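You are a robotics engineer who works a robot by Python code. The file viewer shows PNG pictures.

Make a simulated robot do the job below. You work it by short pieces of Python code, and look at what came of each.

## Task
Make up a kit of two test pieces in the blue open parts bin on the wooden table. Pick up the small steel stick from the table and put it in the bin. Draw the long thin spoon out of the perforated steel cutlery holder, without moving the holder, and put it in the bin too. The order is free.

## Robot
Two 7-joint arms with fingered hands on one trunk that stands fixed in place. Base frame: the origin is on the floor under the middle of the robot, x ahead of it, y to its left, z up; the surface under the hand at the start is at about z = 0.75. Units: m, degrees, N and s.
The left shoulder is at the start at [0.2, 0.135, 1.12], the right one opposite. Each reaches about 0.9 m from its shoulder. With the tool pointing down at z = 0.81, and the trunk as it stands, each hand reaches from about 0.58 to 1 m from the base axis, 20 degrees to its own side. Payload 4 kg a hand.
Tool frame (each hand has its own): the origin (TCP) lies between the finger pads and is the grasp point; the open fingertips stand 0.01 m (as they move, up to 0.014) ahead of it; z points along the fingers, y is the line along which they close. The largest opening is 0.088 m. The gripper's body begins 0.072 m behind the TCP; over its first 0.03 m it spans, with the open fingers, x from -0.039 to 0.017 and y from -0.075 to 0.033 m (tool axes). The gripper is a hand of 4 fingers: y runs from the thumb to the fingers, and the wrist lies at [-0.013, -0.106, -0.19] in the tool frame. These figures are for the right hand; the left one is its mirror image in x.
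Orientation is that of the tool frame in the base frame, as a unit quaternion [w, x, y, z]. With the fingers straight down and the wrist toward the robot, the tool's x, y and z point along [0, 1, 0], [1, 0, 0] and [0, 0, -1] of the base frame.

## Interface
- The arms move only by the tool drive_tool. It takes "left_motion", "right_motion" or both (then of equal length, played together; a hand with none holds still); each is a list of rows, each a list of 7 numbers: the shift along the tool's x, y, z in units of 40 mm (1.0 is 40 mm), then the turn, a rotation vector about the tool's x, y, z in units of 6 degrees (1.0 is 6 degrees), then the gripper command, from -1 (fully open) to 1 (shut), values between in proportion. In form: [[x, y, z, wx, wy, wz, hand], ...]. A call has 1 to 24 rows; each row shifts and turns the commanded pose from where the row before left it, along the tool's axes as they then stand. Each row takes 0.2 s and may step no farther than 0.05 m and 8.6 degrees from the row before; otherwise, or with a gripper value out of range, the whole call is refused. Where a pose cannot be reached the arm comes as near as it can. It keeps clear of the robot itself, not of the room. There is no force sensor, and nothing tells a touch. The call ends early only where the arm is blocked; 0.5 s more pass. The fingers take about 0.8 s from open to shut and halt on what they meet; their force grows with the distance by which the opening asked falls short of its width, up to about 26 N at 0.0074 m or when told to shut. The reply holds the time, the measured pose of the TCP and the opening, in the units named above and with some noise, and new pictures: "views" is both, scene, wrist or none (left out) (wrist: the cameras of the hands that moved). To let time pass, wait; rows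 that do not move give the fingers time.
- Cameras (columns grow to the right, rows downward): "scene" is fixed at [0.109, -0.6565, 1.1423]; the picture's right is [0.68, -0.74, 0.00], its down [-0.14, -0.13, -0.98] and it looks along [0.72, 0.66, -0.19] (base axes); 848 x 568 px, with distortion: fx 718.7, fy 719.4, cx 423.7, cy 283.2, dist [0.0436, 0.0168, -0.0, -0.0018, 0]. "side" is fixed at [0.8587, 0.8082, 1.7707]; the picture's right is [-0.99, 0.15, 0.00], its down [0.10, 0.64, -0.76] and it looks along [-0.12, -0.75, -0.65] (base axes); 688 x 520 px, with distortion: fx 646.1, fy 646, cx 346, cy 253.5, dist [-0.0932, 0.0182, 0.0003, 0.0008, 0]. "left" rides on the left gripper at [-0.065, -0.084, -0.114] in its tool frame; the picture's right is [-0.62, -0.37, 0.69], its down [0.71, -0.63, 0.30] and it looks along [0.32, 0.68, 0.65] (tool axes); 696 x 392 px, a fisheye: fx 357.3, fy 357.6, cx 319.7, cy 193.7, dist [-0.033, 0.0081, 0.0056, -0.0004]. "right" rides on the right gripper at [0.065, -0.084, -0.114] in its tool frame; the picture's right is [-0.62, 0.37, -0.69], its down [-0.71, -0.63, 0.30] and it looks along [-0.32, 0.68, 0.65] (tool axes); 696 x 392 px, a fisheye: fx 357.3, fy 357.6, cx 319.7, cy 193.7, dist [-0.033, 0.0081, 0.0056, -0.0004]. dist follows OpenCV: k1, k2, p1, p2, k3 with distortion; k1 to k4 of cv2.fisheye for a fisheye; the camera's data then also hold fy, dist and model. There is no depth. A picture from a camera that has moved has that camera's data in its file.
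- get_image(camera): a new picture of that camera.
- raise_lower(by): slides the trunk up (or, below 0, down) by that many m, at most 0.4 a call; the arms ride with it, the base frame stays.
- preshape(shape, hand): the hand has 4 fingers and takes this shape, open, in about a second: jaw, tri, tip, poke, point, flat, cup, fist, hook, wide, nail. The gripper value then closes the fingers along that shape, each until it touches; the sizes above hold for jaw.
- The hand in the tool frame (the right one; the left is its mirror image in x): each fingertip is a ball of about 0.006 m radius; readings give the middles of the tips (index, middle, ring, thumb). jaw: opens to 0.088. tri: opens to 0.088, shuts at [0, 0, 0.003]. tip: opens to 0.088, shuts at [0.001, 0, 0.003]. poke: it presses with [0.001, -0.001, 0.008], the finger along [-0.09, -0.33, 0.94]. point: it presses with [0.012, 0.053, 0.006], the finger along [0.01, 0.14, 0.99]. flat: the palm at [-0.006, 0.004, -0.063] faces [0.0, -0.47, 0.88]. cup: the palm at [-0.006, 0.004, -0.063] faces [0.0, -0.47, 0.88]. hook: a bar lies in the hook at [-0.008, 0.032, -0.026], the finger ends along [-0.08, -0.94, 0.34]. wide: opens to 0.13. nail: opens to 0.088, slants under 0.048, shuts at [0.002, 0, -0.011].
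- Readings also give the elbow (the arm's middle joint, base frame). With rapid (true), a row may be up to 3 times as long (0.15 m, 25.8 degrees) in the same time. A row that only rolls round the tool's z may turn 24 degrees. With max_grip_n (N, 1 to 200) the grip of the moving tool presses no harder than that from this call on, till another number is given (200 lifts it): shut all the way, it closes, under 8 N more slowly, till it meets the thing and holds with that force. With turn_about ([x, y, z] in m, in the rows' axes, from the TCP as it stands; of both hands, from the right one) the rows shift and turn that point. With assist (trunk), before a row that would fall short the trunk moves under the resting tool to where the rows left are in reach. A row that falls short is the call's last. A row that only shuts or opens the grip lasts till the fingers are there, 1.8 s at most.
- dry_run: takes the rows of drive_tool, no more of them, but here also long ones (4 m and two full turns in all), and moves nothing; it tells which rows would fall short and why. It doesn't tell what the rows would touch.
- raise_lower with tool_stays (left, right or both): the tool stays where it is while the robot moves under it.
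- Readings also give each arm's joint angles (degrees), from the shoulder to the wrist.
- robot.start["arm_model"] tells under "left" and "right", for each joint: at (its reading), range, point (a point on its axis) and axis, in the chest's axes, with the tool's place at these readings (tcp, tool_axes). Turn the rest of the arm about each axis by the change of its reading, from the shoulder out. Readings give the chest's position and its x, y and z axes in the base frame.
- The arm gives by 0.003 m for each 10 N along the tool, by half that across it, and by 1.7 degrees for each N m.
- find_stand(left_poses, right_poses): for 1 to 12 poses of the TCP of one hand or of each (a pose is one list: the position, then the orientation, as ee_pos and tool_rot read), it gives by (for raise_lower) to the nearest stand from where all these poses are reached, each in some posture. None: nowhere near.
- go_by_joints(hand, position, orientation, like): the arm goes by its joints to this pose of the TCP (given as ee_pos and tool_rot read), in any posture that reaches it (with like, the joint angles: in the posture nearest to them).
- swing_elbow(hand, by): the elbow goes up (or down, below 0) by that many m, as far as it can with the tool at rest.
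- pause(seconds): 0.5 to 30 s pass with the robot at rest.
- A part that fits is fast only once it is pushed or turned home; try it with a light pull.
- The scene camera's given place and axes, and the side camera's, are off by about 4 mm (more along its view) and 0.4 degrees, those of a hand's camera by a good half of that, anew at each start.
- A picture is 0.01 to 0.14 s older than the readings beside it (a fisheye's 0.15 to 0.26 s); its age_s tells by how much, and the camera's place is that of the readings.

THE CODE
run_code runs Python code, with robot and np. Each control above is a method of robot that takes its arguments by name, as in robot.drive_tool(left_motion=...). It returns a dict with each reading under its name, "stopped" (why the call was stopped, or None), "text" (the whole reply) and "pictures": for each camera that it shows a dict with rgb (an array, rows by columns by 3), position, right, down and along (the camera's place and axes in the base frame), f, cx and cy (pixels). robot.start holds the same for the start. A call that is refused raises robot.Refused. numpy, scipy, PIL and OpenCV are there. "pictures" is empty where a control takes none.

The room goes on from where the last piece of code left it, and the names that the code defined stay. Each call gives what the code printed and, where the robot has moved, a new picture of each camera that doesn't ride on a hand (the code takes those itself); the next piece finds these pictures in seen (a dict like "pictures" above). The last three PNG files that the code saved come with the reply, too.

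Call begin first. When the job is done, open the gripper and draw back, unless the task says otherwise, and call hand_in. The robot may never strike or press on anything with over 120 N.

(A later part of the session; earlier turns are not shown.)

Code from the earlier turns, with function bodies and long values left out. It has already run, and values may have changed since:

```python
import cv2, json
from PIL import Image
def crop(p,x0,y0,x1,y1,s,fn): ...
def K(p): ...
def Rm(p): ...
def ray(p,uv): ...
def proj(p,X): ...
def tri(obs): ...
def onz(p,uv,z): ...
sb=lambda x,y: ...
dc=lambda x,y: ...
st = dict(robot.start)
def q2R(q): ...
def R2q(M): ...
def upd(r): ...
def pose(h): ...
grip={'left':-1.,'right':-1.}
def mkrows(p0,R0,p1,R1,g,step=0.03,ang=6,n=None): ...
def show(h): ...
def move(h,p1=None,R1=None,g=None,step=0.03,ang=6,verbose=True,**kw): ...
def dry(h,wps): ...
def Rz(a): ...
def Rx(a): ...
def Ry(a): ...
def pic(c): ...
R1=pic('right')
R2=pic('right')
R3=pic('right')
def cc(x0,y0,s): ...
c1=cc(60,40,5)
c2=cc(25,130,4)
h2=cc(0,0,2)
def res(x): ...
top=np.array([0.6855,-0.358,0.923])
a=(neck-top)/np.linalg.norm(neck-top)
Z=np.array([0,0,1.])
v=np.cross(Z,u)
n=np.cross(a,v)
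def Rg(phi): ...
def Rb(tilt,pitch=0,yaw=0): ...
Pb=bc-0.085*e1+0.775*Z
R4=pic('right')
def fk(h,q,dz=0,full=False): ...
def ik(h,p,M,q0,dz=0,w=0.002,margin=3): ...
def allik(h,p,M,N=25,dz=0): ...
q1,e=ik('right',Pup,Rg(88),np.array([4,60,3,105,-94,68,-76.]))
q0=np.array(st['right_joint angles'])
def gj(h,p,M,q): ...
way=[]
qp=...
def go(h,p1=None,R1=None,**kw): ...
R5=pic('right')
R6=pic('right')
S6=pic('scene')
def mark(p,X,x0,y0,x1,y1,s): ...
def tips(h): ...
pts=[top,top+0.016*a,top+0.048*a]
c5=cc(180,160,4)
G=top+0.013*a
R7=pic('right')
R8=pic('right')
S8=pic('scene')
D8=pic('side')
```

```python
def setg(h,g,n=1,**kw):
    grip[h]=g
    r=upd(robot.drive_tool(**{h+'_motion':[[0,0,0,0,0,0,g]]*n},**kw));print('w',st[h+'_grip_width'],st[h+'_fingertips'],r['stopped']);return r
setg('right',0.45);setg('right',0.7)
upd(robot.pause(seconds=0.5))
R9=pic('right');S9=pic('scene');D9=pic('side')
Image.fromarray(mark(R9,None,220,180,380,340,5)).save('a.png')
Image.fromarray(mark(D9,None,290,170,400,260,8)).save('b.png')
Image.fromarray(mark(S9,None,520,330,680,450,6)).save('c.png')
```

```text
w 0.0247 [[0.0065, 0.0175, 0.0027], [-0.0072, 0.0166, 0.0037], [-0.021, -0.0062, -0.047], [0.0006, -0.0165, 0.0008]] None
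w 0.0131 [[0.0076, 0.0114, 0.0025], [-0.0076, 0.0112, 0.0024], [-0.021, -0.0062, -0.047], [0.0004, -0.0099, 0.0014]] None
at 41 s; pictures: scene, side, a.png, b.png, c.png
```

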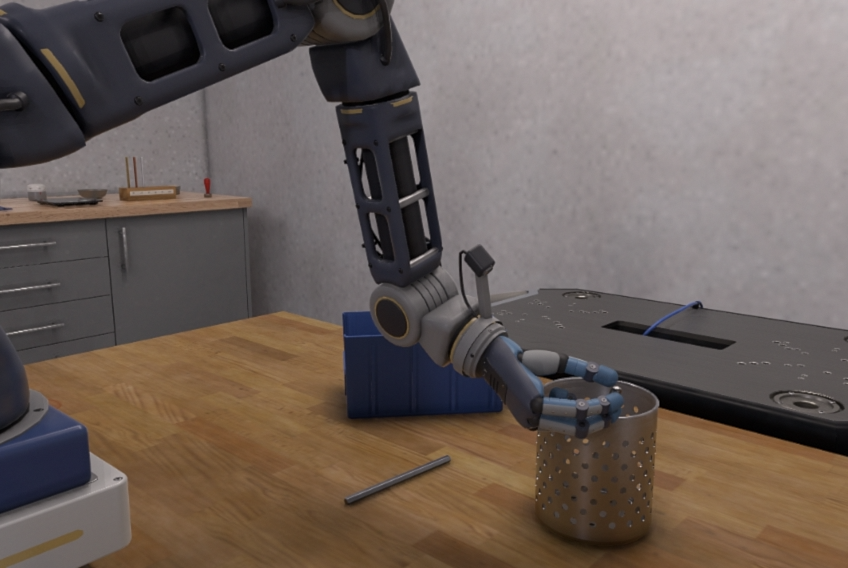

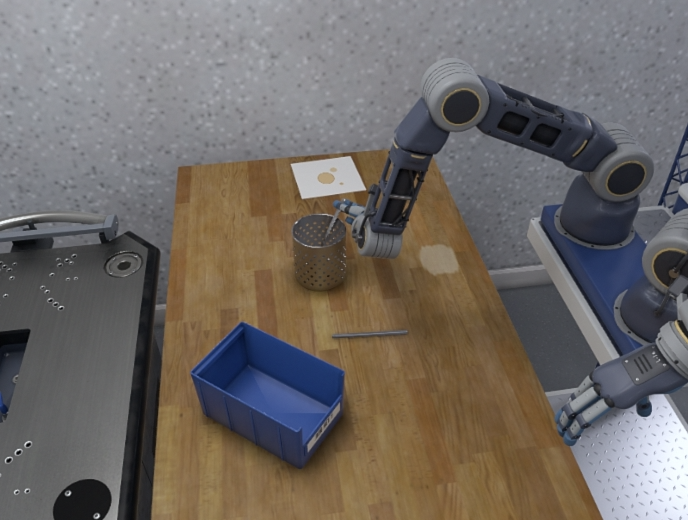

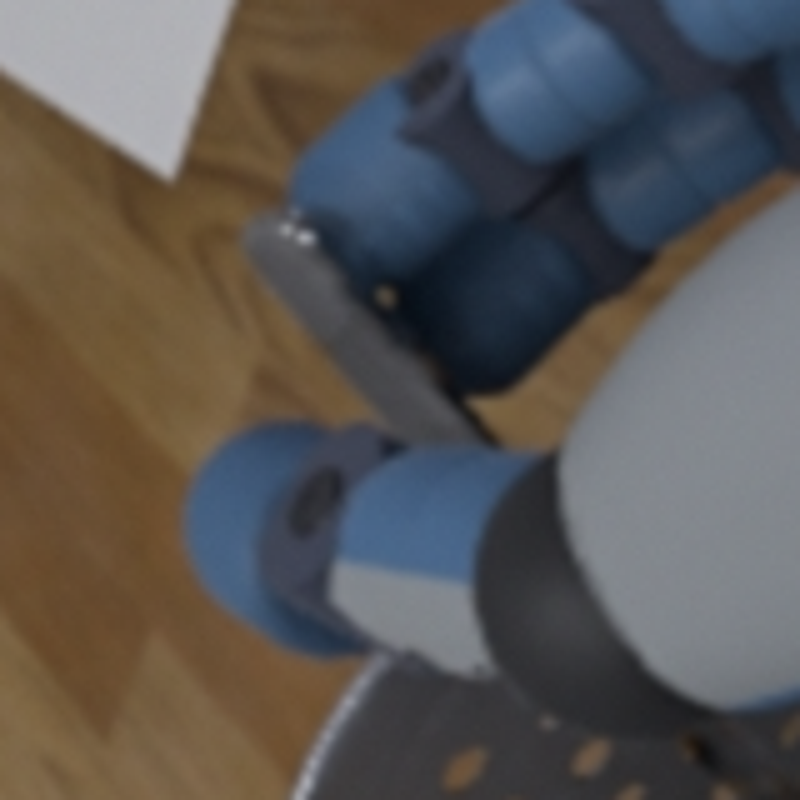

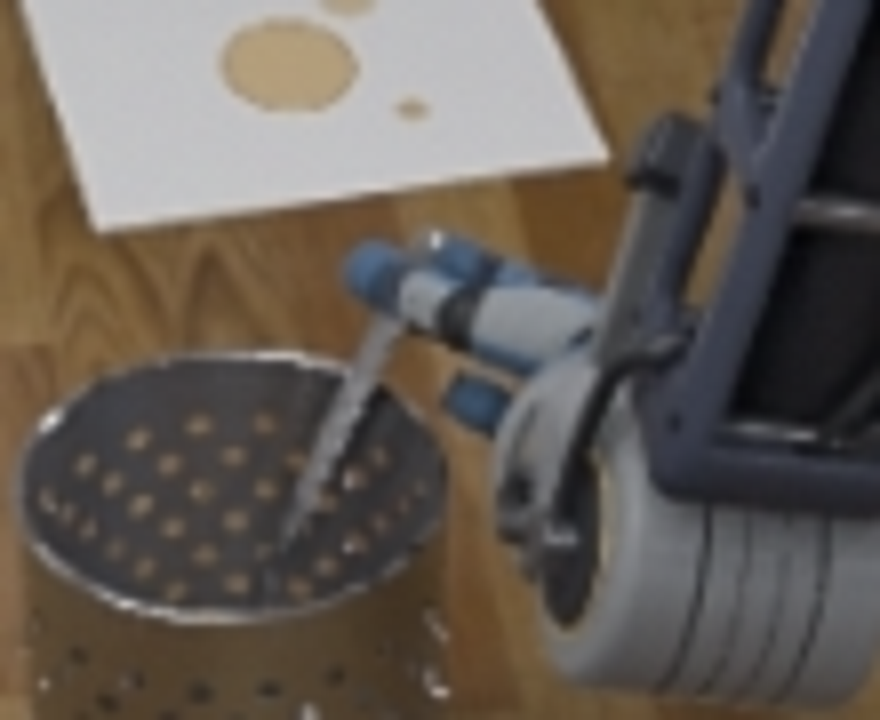

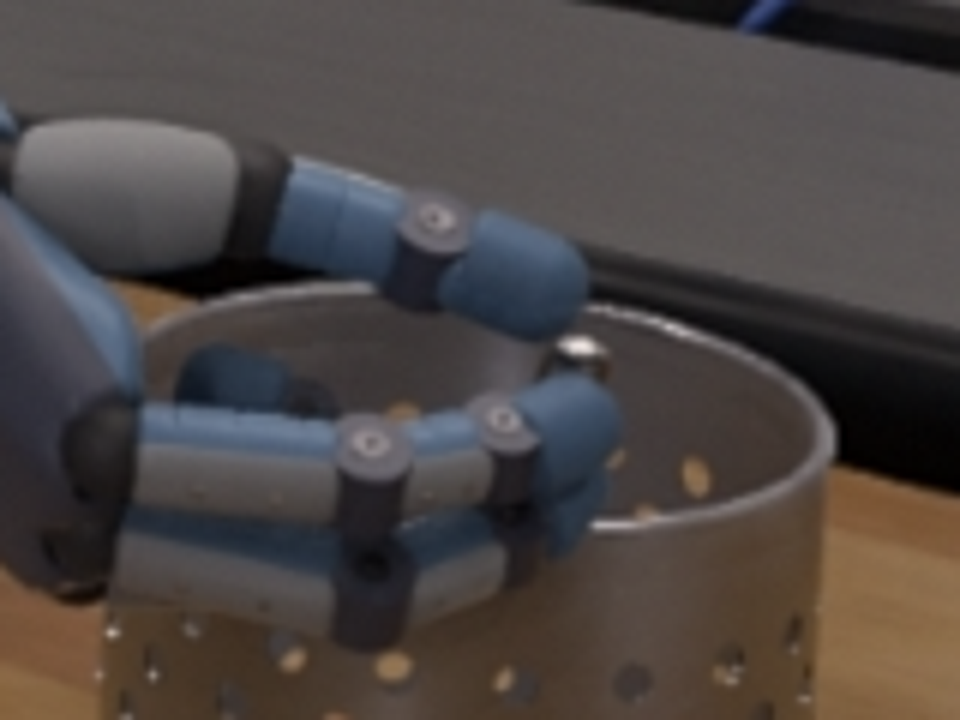

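```python
def intool(h,p,uv,axis,val):
    P,M=pose(h);o,d=ray(p,uv);o=M.T@(o-P);d=M.T@d
    return o+d*(val-o[axis])/d[axis]
c9=cc(220,180,5)
print('top',intool('right',R9,c9(268,218),1,0.003),'mid',intool('right',R9,c9(425,420),1,0.003))
print('index',intool('right',R9,c9(365,215),1,0.0114),'middle',intool('right',R9,c9(470,325),1,0.0112))
rows=[[-0.002/0.04,0.0005/0.04,0.001/0.04,0,0,0,0.7]]
upd(robot.drive_tool(right_motion=rows));show('right')
setg('right',1,max_grip_n=14)
upd(robot.pause(seconds=0.5));show('right');print(st['right_fingertips'])
R9=pic('right');S9=pic('scene');D9=pic('side')
Image.fromarray(mark(R9,None,220,180,380,340,5)).save('a.png')
Image.fromarray(mark(D9,None,290,170,400,260,8)).save('b.png')
Image.fromarray(mark(S9,None,520,330,680,450,6)).save('c.png')
```

```text
top [0.0191 0.003  0.0029] mid [-0.0066  0.003   0.0072]
index [0.0113 0.0114 0.0032] middle [-0.0035  0.0112  0.0029]
right t 41.1 p [ 0.6922 -0.3512  0.9126] z [ 0.6204 -0.7835 -0.0346] y [-0.6398 -0.4801 -0.6002] w 0.0136 j [2.6, 59.3, 1.4, 105.9, -92.6, 66.8, -76.2] elb [0.5281, -0.1495, 1.2711] stopped None
w 0.0002 [[0.0076, 0.0051, 0.0037], [-0.0069, 0.0049, 0.003], [-0.0206, -0.0064, -0.0482], [0.0003, -0.0052, 0.0021]] None
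right t 42.7 p [ 0.6923 -0.3512  0.9129] z [ 0.6215 -0.7826 -0.0348] y [-0.6385 -0.4803 -0.6013] w 0.0002 j [2.6, 59.2, 1.4, 105.9, -92.6, 66.8, -76.2] elb [0.5281, -0.1495, 1.2711] stopped None
[[0.0067, 0.0041, 0.0039], [-0.0082, 0.0039, 0.0035], [-0.0215, -0.0055, -0.0517], [0.0003, -0.0052, 0.0021]]
at 43 s; pictures: scene, side, a.png, b.png, c.png
```

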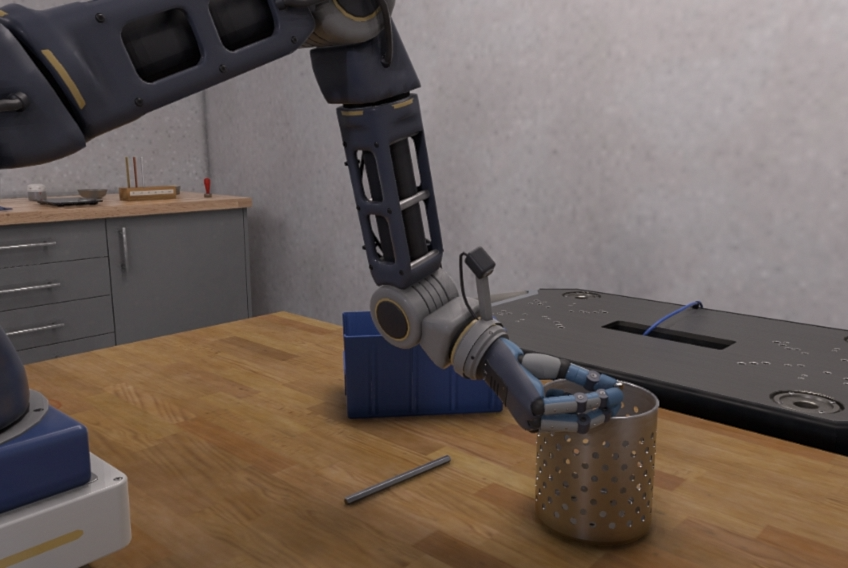

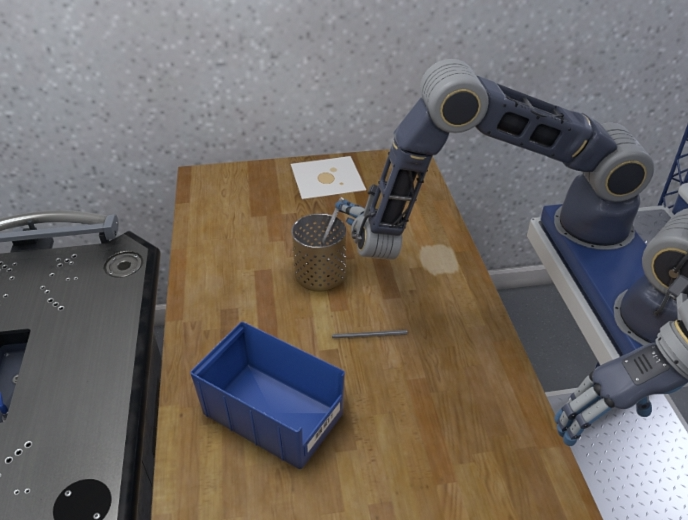

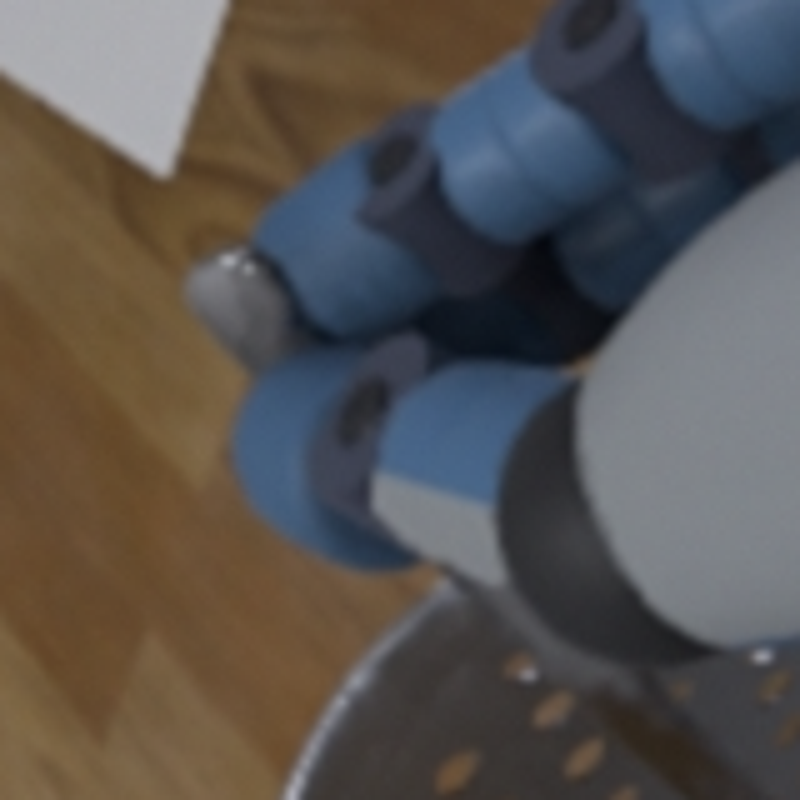

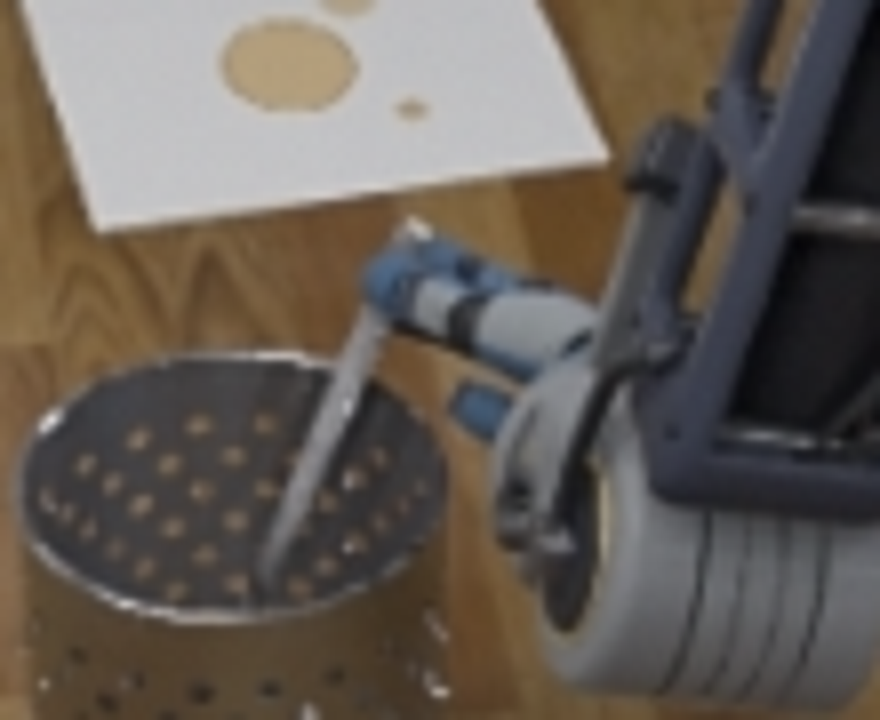

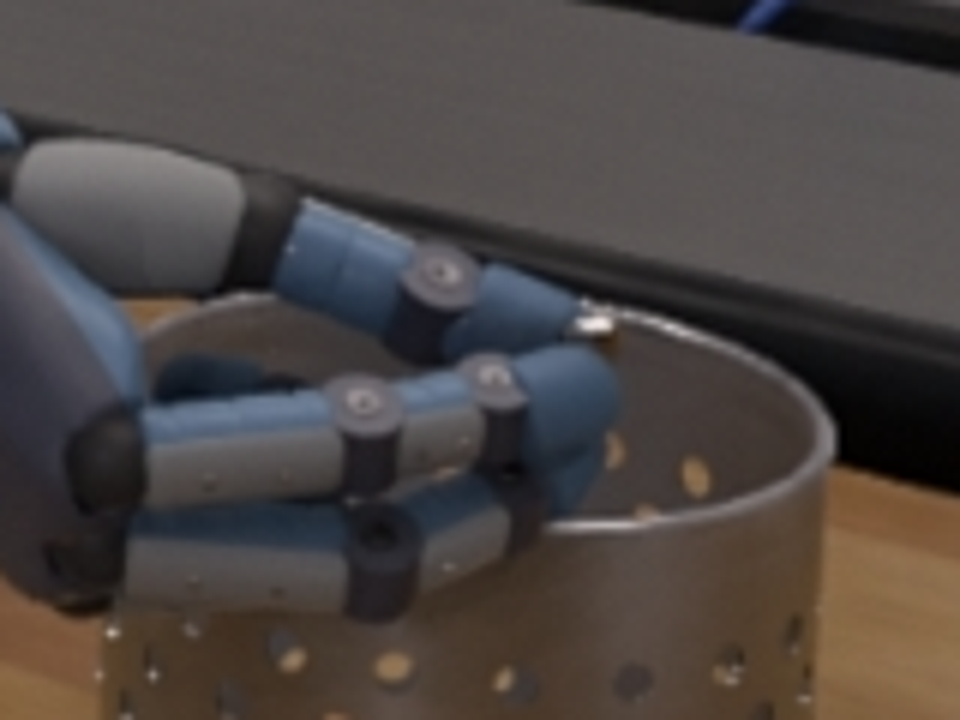

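```python
p,M=pose('right')
go('right',p-0.02*a+0.012*Z,M,step=0.008)
print(st['right_fingertips'])
R10=pic('right');S10=pic('scene');D10=pic('side')
Image.fromarray(np.hstack([mark(R9,None,220,180,440,392,3),mark(R10,None,220,180,440,392,3)])).save('a.png')
Image.fromarray(mark(D10,None,290,170,400,260,8)).save('b.png')
Image.fromarray(mark(S10,None,520,310,680,430,6)).save('c.png')
```

```text
right t 44.0 p [ 0.6831 -0.3575  0.9406] z [ 0.6222 -0.782  -0.0358] y [-0.6389 -0.4809 -0.6005] w 0.0002 j [3.9, 54.7, 1.9, 109.7, -93.3, 66.8, -77.1] elb [0.5155, -0.1555, 1.2988] stopped None
  err [ 0.0004  0.001  -0.0003] [0.0101 0.0789 0.0575]
[[0.008, 0.0042, 0.0039], [-0.0079, 0.005, 0.0029], [-0.0212, -0.0038, -0.0547], [-0.001, -0.0059, 0.0027]]
at 44 s; pictures: scene, side, a.png, b.png, c.png
```

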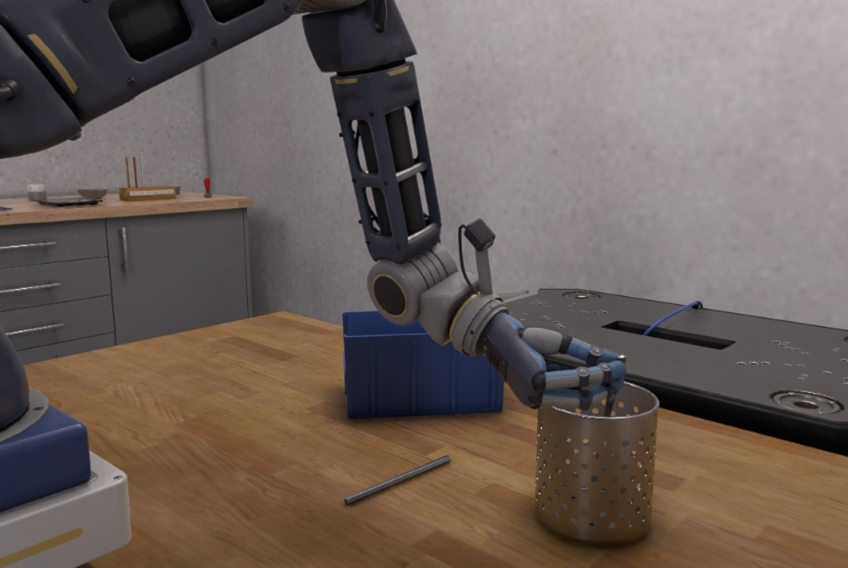

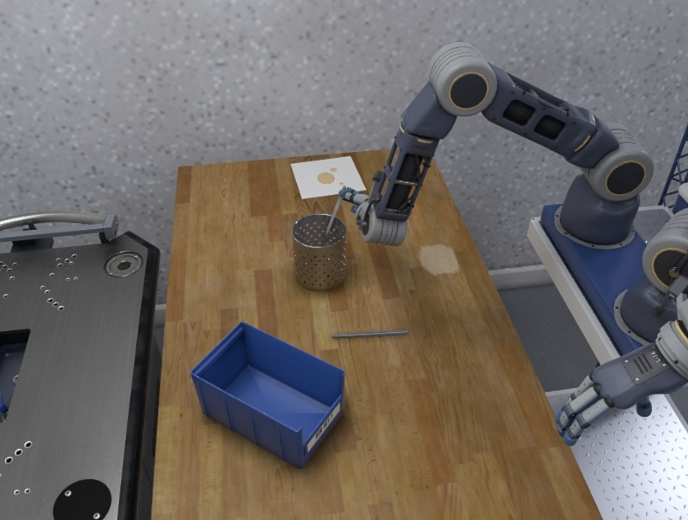

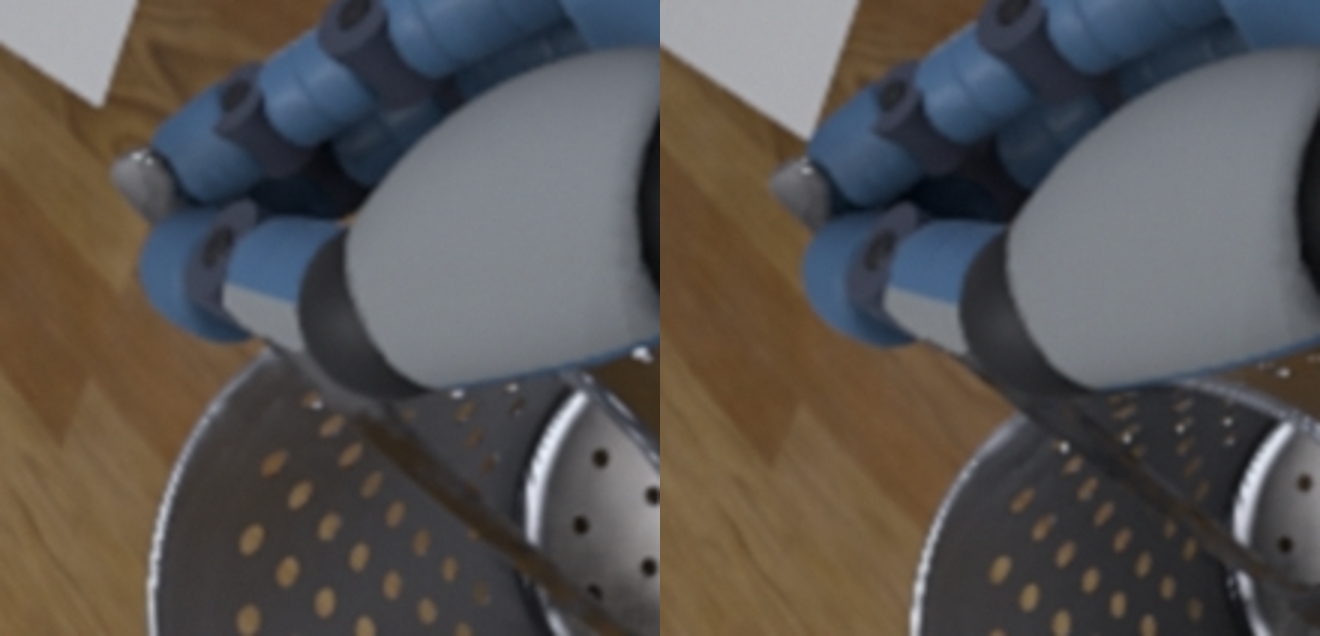

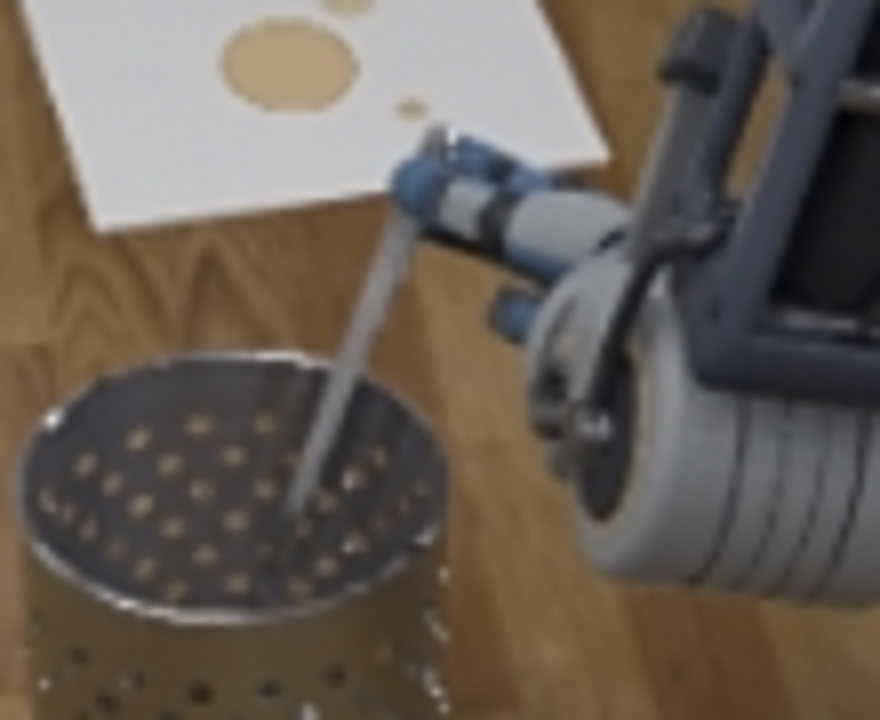

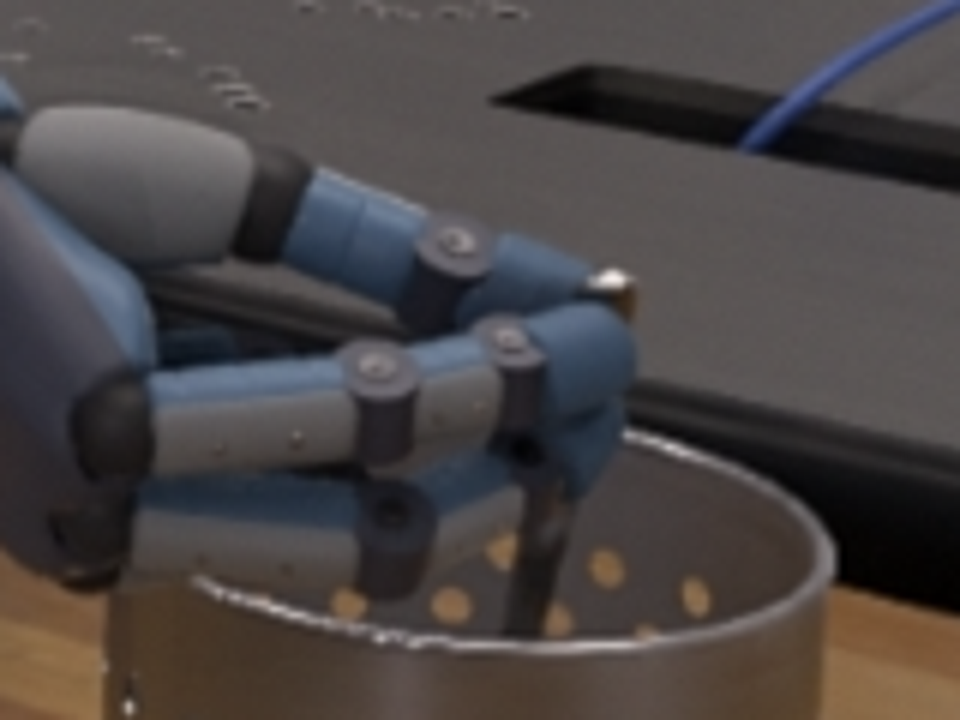

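```python
c3=cc(220,180,3)
for nm,P_,us in (('before',R9,[(135,175),(330,385),(480,520),(600,620)]),('after',R10,[(130,182),(360,385),(490,490),(600,570)])):
    print(nm,[intool('right',P_,c3(*q),1,0.0).round(4) for q in us] if nm=='after' else '')
upd(robot.pause(seconds=3))
R11=pic('right');S11=pic('scene')
print(st['right_fingertips'])
Image.fromarray(np.hstack([mark(R10,None,220,180,480,392,3),mark(R11,None,220,180,480,392,3)])).save('a.png')
Image.fromarray(np.hstack([mark(S10,None,570,330,650,430,8),mark(S11,None,570,330,650,430,8)])).save('b.png')
```

```text
before 
after [array([0.0162, 0.    , 0.0117]), array([-0.0355,  0.    ,  0.0078]), array([-0.0711,  0.    ,  0.0045]), array([-0.1064,  0.    , -0.0001])]
[[0.008, 0.0042, 0.0039], [-0.0079, 0.005, 0.0029], [-0.0212, -0.0038, -0.0547], [-0.001, -0.0059, 0.0027]]
at 47 s; pictures: scene, side, a.png, b.png
```

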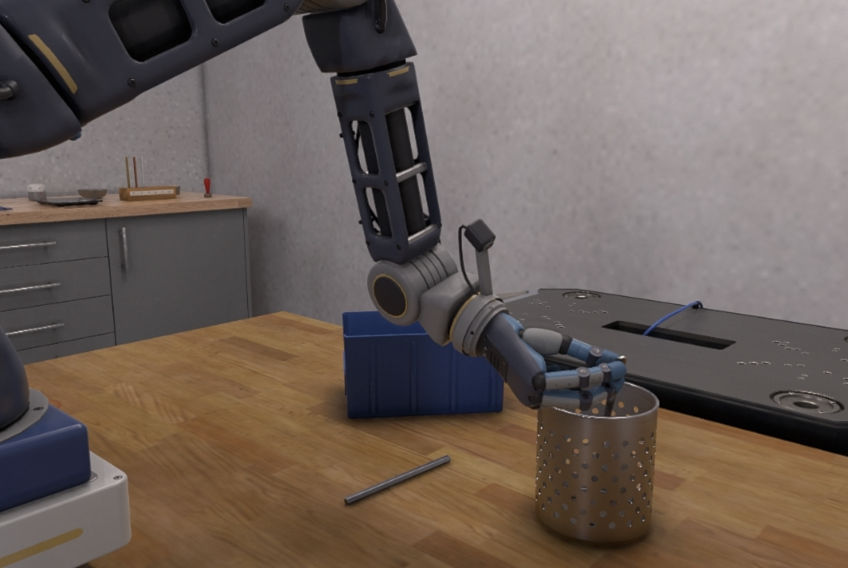

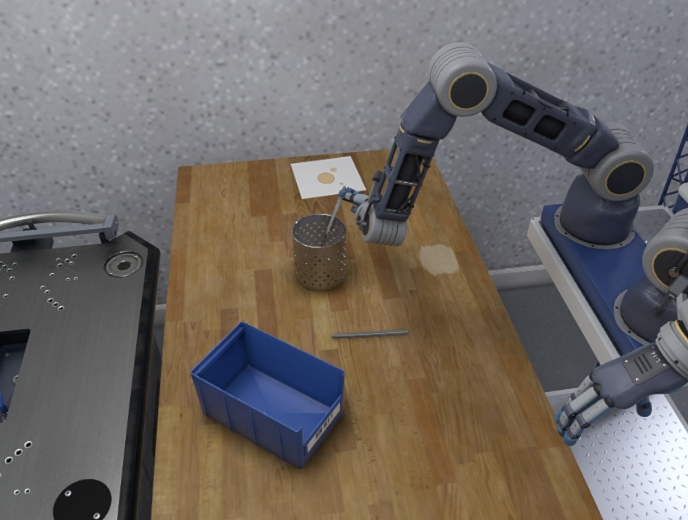

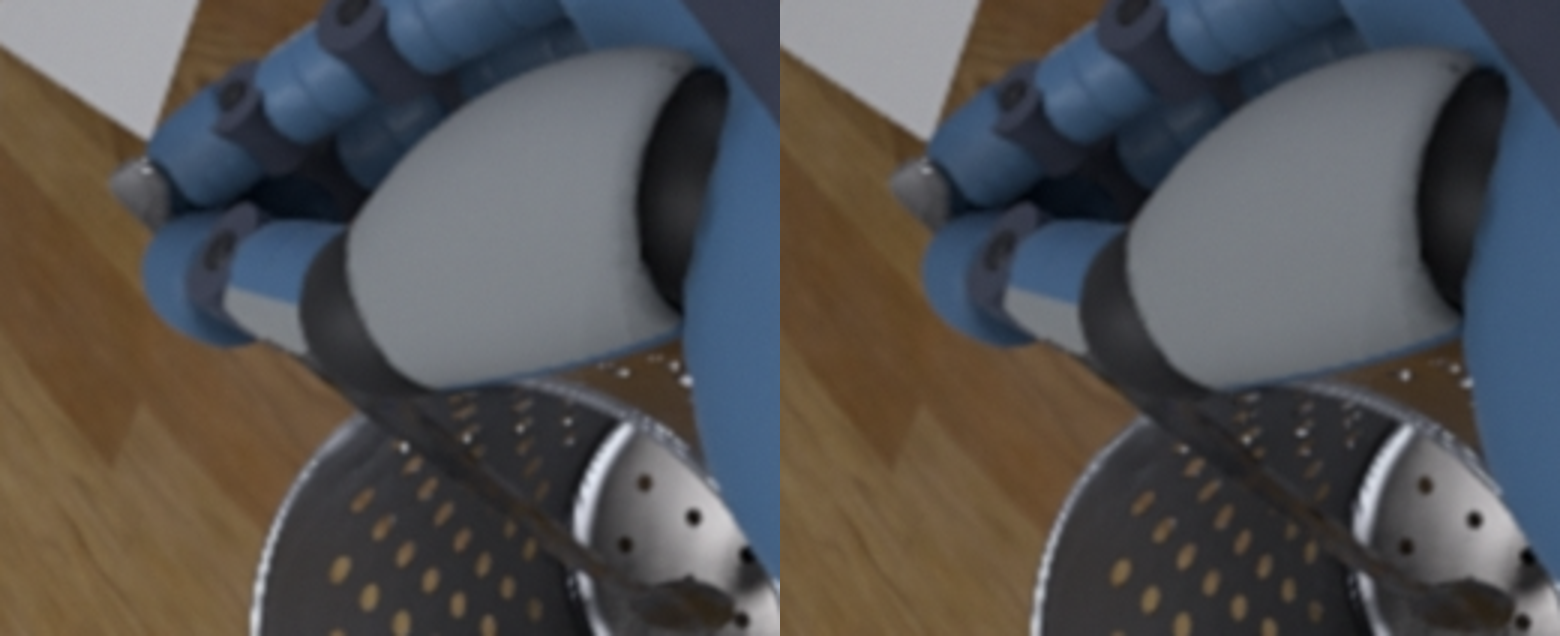

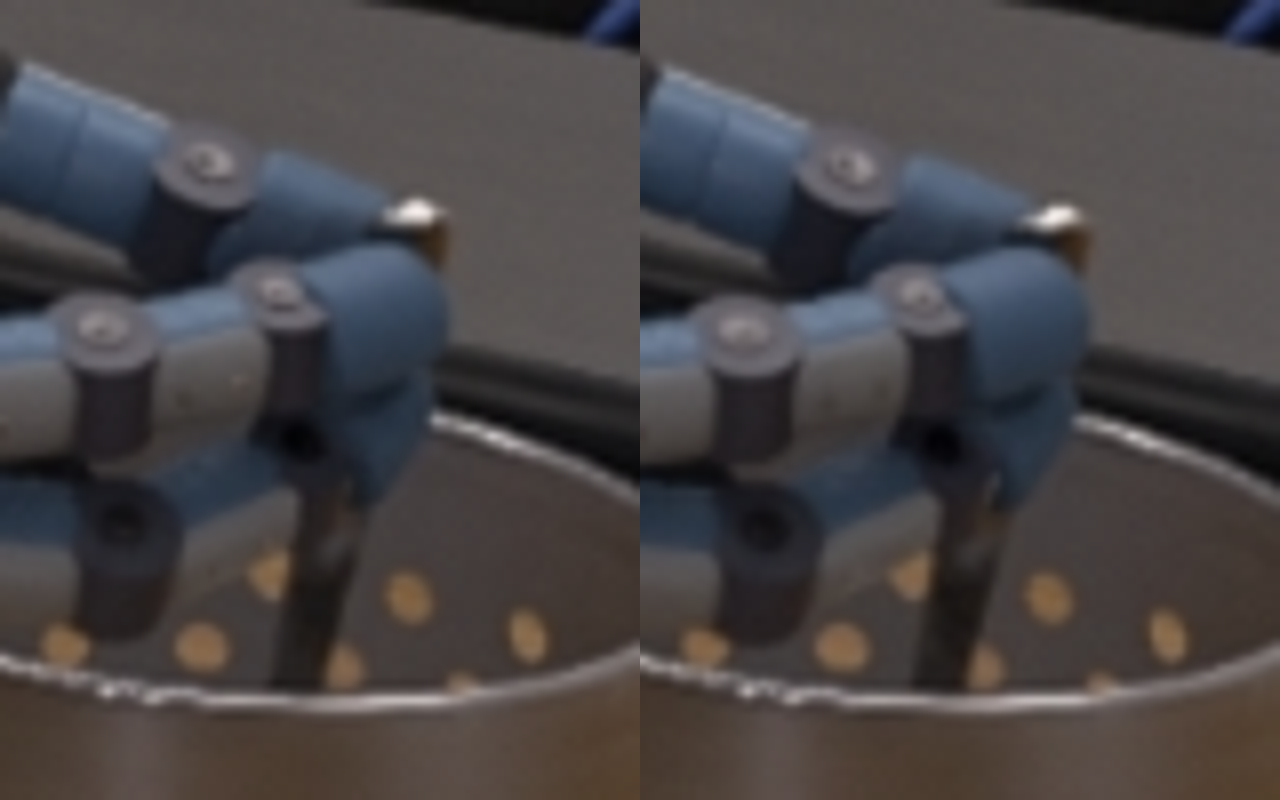

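```python
Pg=np.array([0.6923,-0.3512,0.9129])
go('right',Pg+0.001*Z,Rg(88),step=0.006)
setg('right',0.8);setg('right',0.65);setg('right',0.4)
upd(robot.pause(seconds=0.5))
go('right',Pg-0.0035*v-0.001*n+0.001*a,Rg(88))
R12=pic('right');S12=pic('scene');D12=pic('side')
Image.fromarray(mark(R12,None,220,180,380,340,5)).save('a.png')
Image.fromarray(mark(D12,None,290,170,400,260,8)).save('b.png')
Image.fromarray(mark(S12,None,520,330,680,450,6)).save('c.png')
```

```text
right t 48.5 p [ 0.6918 -0.3507  0.9122] z [ 0.6287 -0.7772 -0.0257] y [-0.6303 -0.4899 -0.6023] w 0.0002 j [2.8, 59.4, 1.6, 106.2, -93.6, 67.3, -75.4] elb [0.53, -0.1479, 1.2736] stopped None
  err [-0.0005  0.0005 -0.0017] [-0.1042 -0.0642  0.2404]
w 0.0061 [[0.007, 0.0086, 0.0038], [-0.0076, 0.0091, 0.0031], [-0.0212, -0.0038, -0.0547], [-0.0003, -0.0104, 0.0025]] None
w 0.0144 [[0.0068, 0.0133, 0.004], [-0.0074, 0.0132, 0.0031], [-0.0212, -0.0058, -0.0485], [-0.0011, -0.0141, 0.0008]] None
w 0.0256 [[0.0069, 0.0193, 0.0046], [-0.0062, 0.0186, 0.0027], [-0.0215, -0.0059, -0.0468], [0.0001, -0.0194, 0.0018]] None
right t 52.3 p [ 0.6943 -0.355   0.9124] z [ 0.6232 -0.7816 -0.0267] y [-0.6337 -0.4847 -0.603 ] w 0.0257 j [3.1, 59.6, 1.5, 105.3, -93.4, 67.0, -76.0] elb [0.531, -0.153, 1.2715] stopped None
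  err [ 0.     -0.0009  0.0009] [-0.0261 -0.0692 -0.1603]
at 52 s; pictures: scene, side, a.png, b.png, c.png
```

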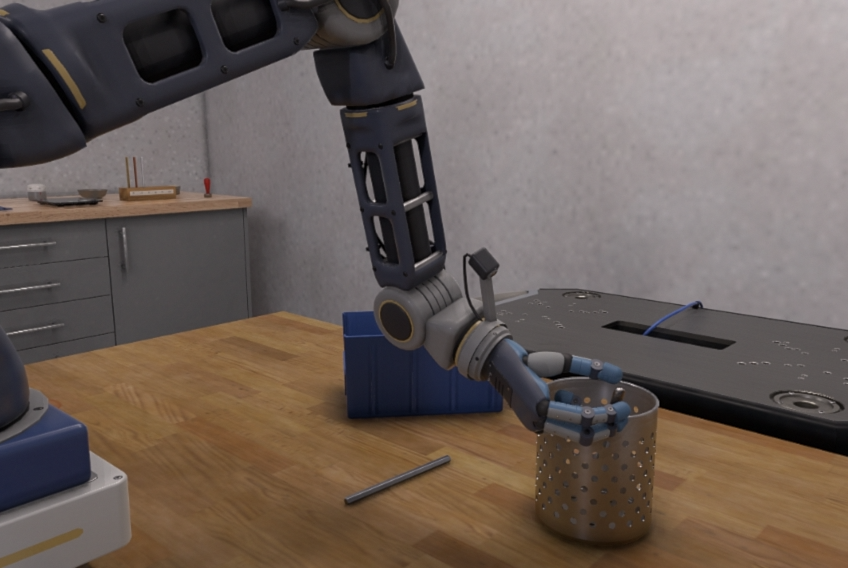

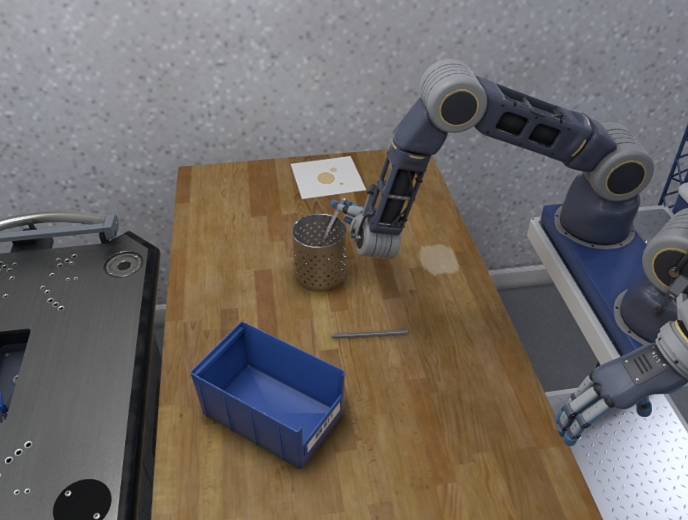

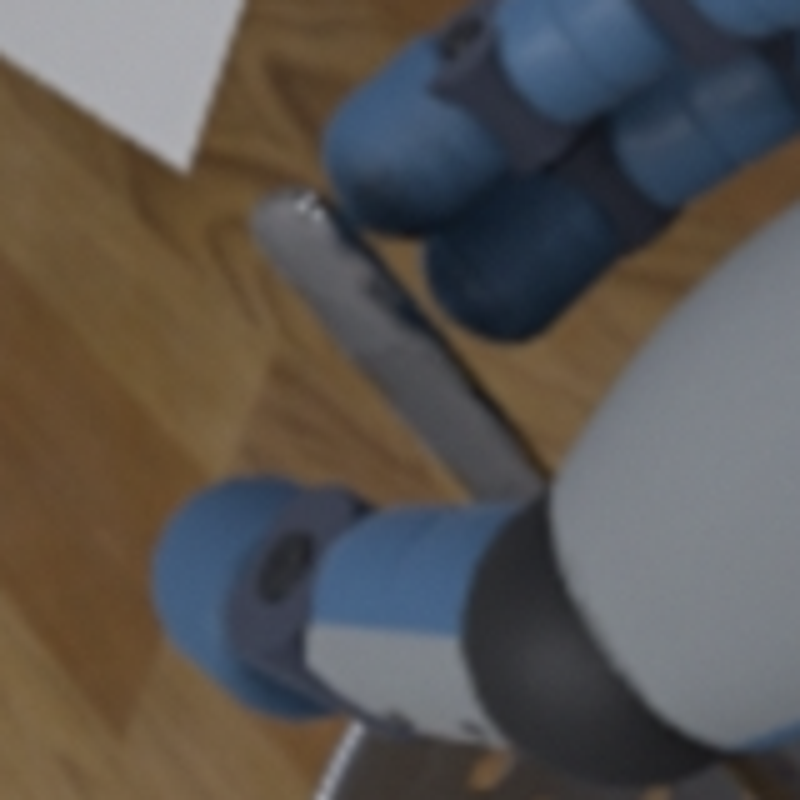

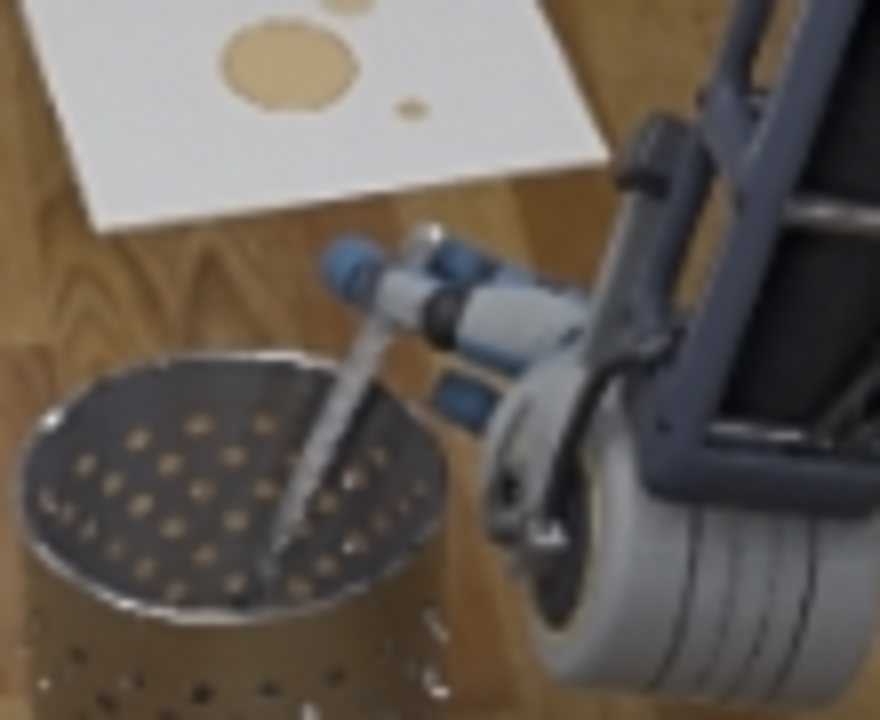

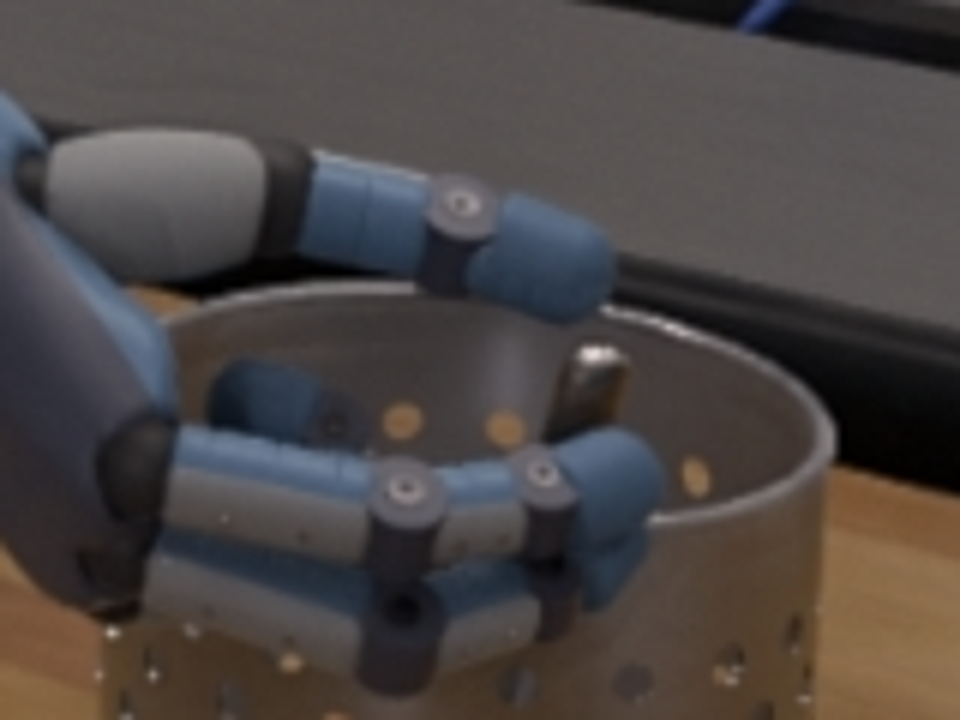

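```python
cs=cc(520,330,6);cd=cc(290,170,8)
P,M=pose('right')
T=lambda X:M.T@(X-P)
ti=tri([(R12,c9(405,160)),(S12,cs(612,478))]);tm=tri([(R12,c9(500,268)),(S12,cs(597,555))]);tt=tri([(R12,c9(285,205)),(S12,cs(600,355))])
print('index',T(ti[0]),ti[1],'middle',T(tm[0]),tm[1],'top',T(tt[0]),tt[1],st['right_fingertips'])
bias=(T(ti[0])+T(tm[0]))/2-np.mean(st['right_fingertips'][:2],0);print('bias',bias,'top corrected',T(tt[0])-bias)
```

```text
index [0.0112 0.0203 0.0041] [0.0001 0.0001] middle [-0.0051  0.0226  0.0054] [0.0012 0.0012] top [0.0197 0.0047 0.0023] [0.0005 0.0005] [[0.0069, 0.0193, 0.0046], [-0.0062, 0.0186, 0.0027], [-0.0215, -0.0059, -0.0468], [0.0001, -0.0194, 0.0018]]
bias [0.0027 0.0025 0.0011] top corrected [0.017  0.0022 0.0012]
at 52 s; pictures: none, as the robot has not moved
```

```python
upd(robot.drive_tool(right_motion=[[-0.0005/0.04,0.0025/0.04,0.001/0.04,0,0,0,0.4]]));show('right')
setg('right',0.7)
setg('right',1,max_grip_n=14)
upd(robot.pause(seconds=0.5))
R13=pic('right');S13=pic('scene')
p,M=pose('right')
go('right',p-0.02*a+0.012*Z,M,step=0.008)
print(st['right_fingertips'])
R14=pic('right');S14=pic('scene');D14=pic('side')
Image.fromarray(np.hstack([mark(R13,None,220,180,480,392,3),mark(R14,None,220,180,480,392,3)])).save('a.png')
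Image.fromarray(np.hstack([mark(S13,None,570,330,650,430,8),mark(S14,None,570,330,650,430,8)])).save('b.png')
```

```text
right t 52.8 p [ 0.694  -0.3574  0.9112] z [ 0.6232 -0.7816 -0.0267] y [-0.6337 -0.4847 -0.603 ] w 0.0257 j [3.3, 59.8, 1.3, 105.4, -93.8, 66.8, -75.7] elb [0.5303, -0.1504, 1.2724] stopped None
w 0.0146 [[0.0073, 0.0115, 0.0029], [-0.007, 0.012, 0.003], [-0.0215, -0.0059, -0.0468], [-0.0003, -0.0116, 0.0015]] None
w 0.0002 [[0.0069, 0.0054, 0.0028], [-0.0075, 0.0044, 0.0032], [-0.0209, -0.0056, -0.0487], [0.0001, -0.0061, 0.0018]] None
right t 56.8 p [ 0.6842 -0.364   0.9396] z [ 0.6232 -0.7816 -0.0267] y [-0.6337 -0.4847 -0.603 ] w 0.0001 j [3.8, 55.1, 0.8, 109.3, -94.0, 66.0, -76.6] elb [0.5159, -0.1555, 1.2977] stopped None
  err [-0.0002  0.0005  0.0004] [0. 0. 0.]
[[0.0085, 0.0036, 0.0029], [-0.006, 0.0048, 0.0035], [-0.0203, -0.0047, -0.0555], [-0.0001, -0.0062, 0.0021]]
at 57 s; pictures: scene, side, a.png, b.png
```

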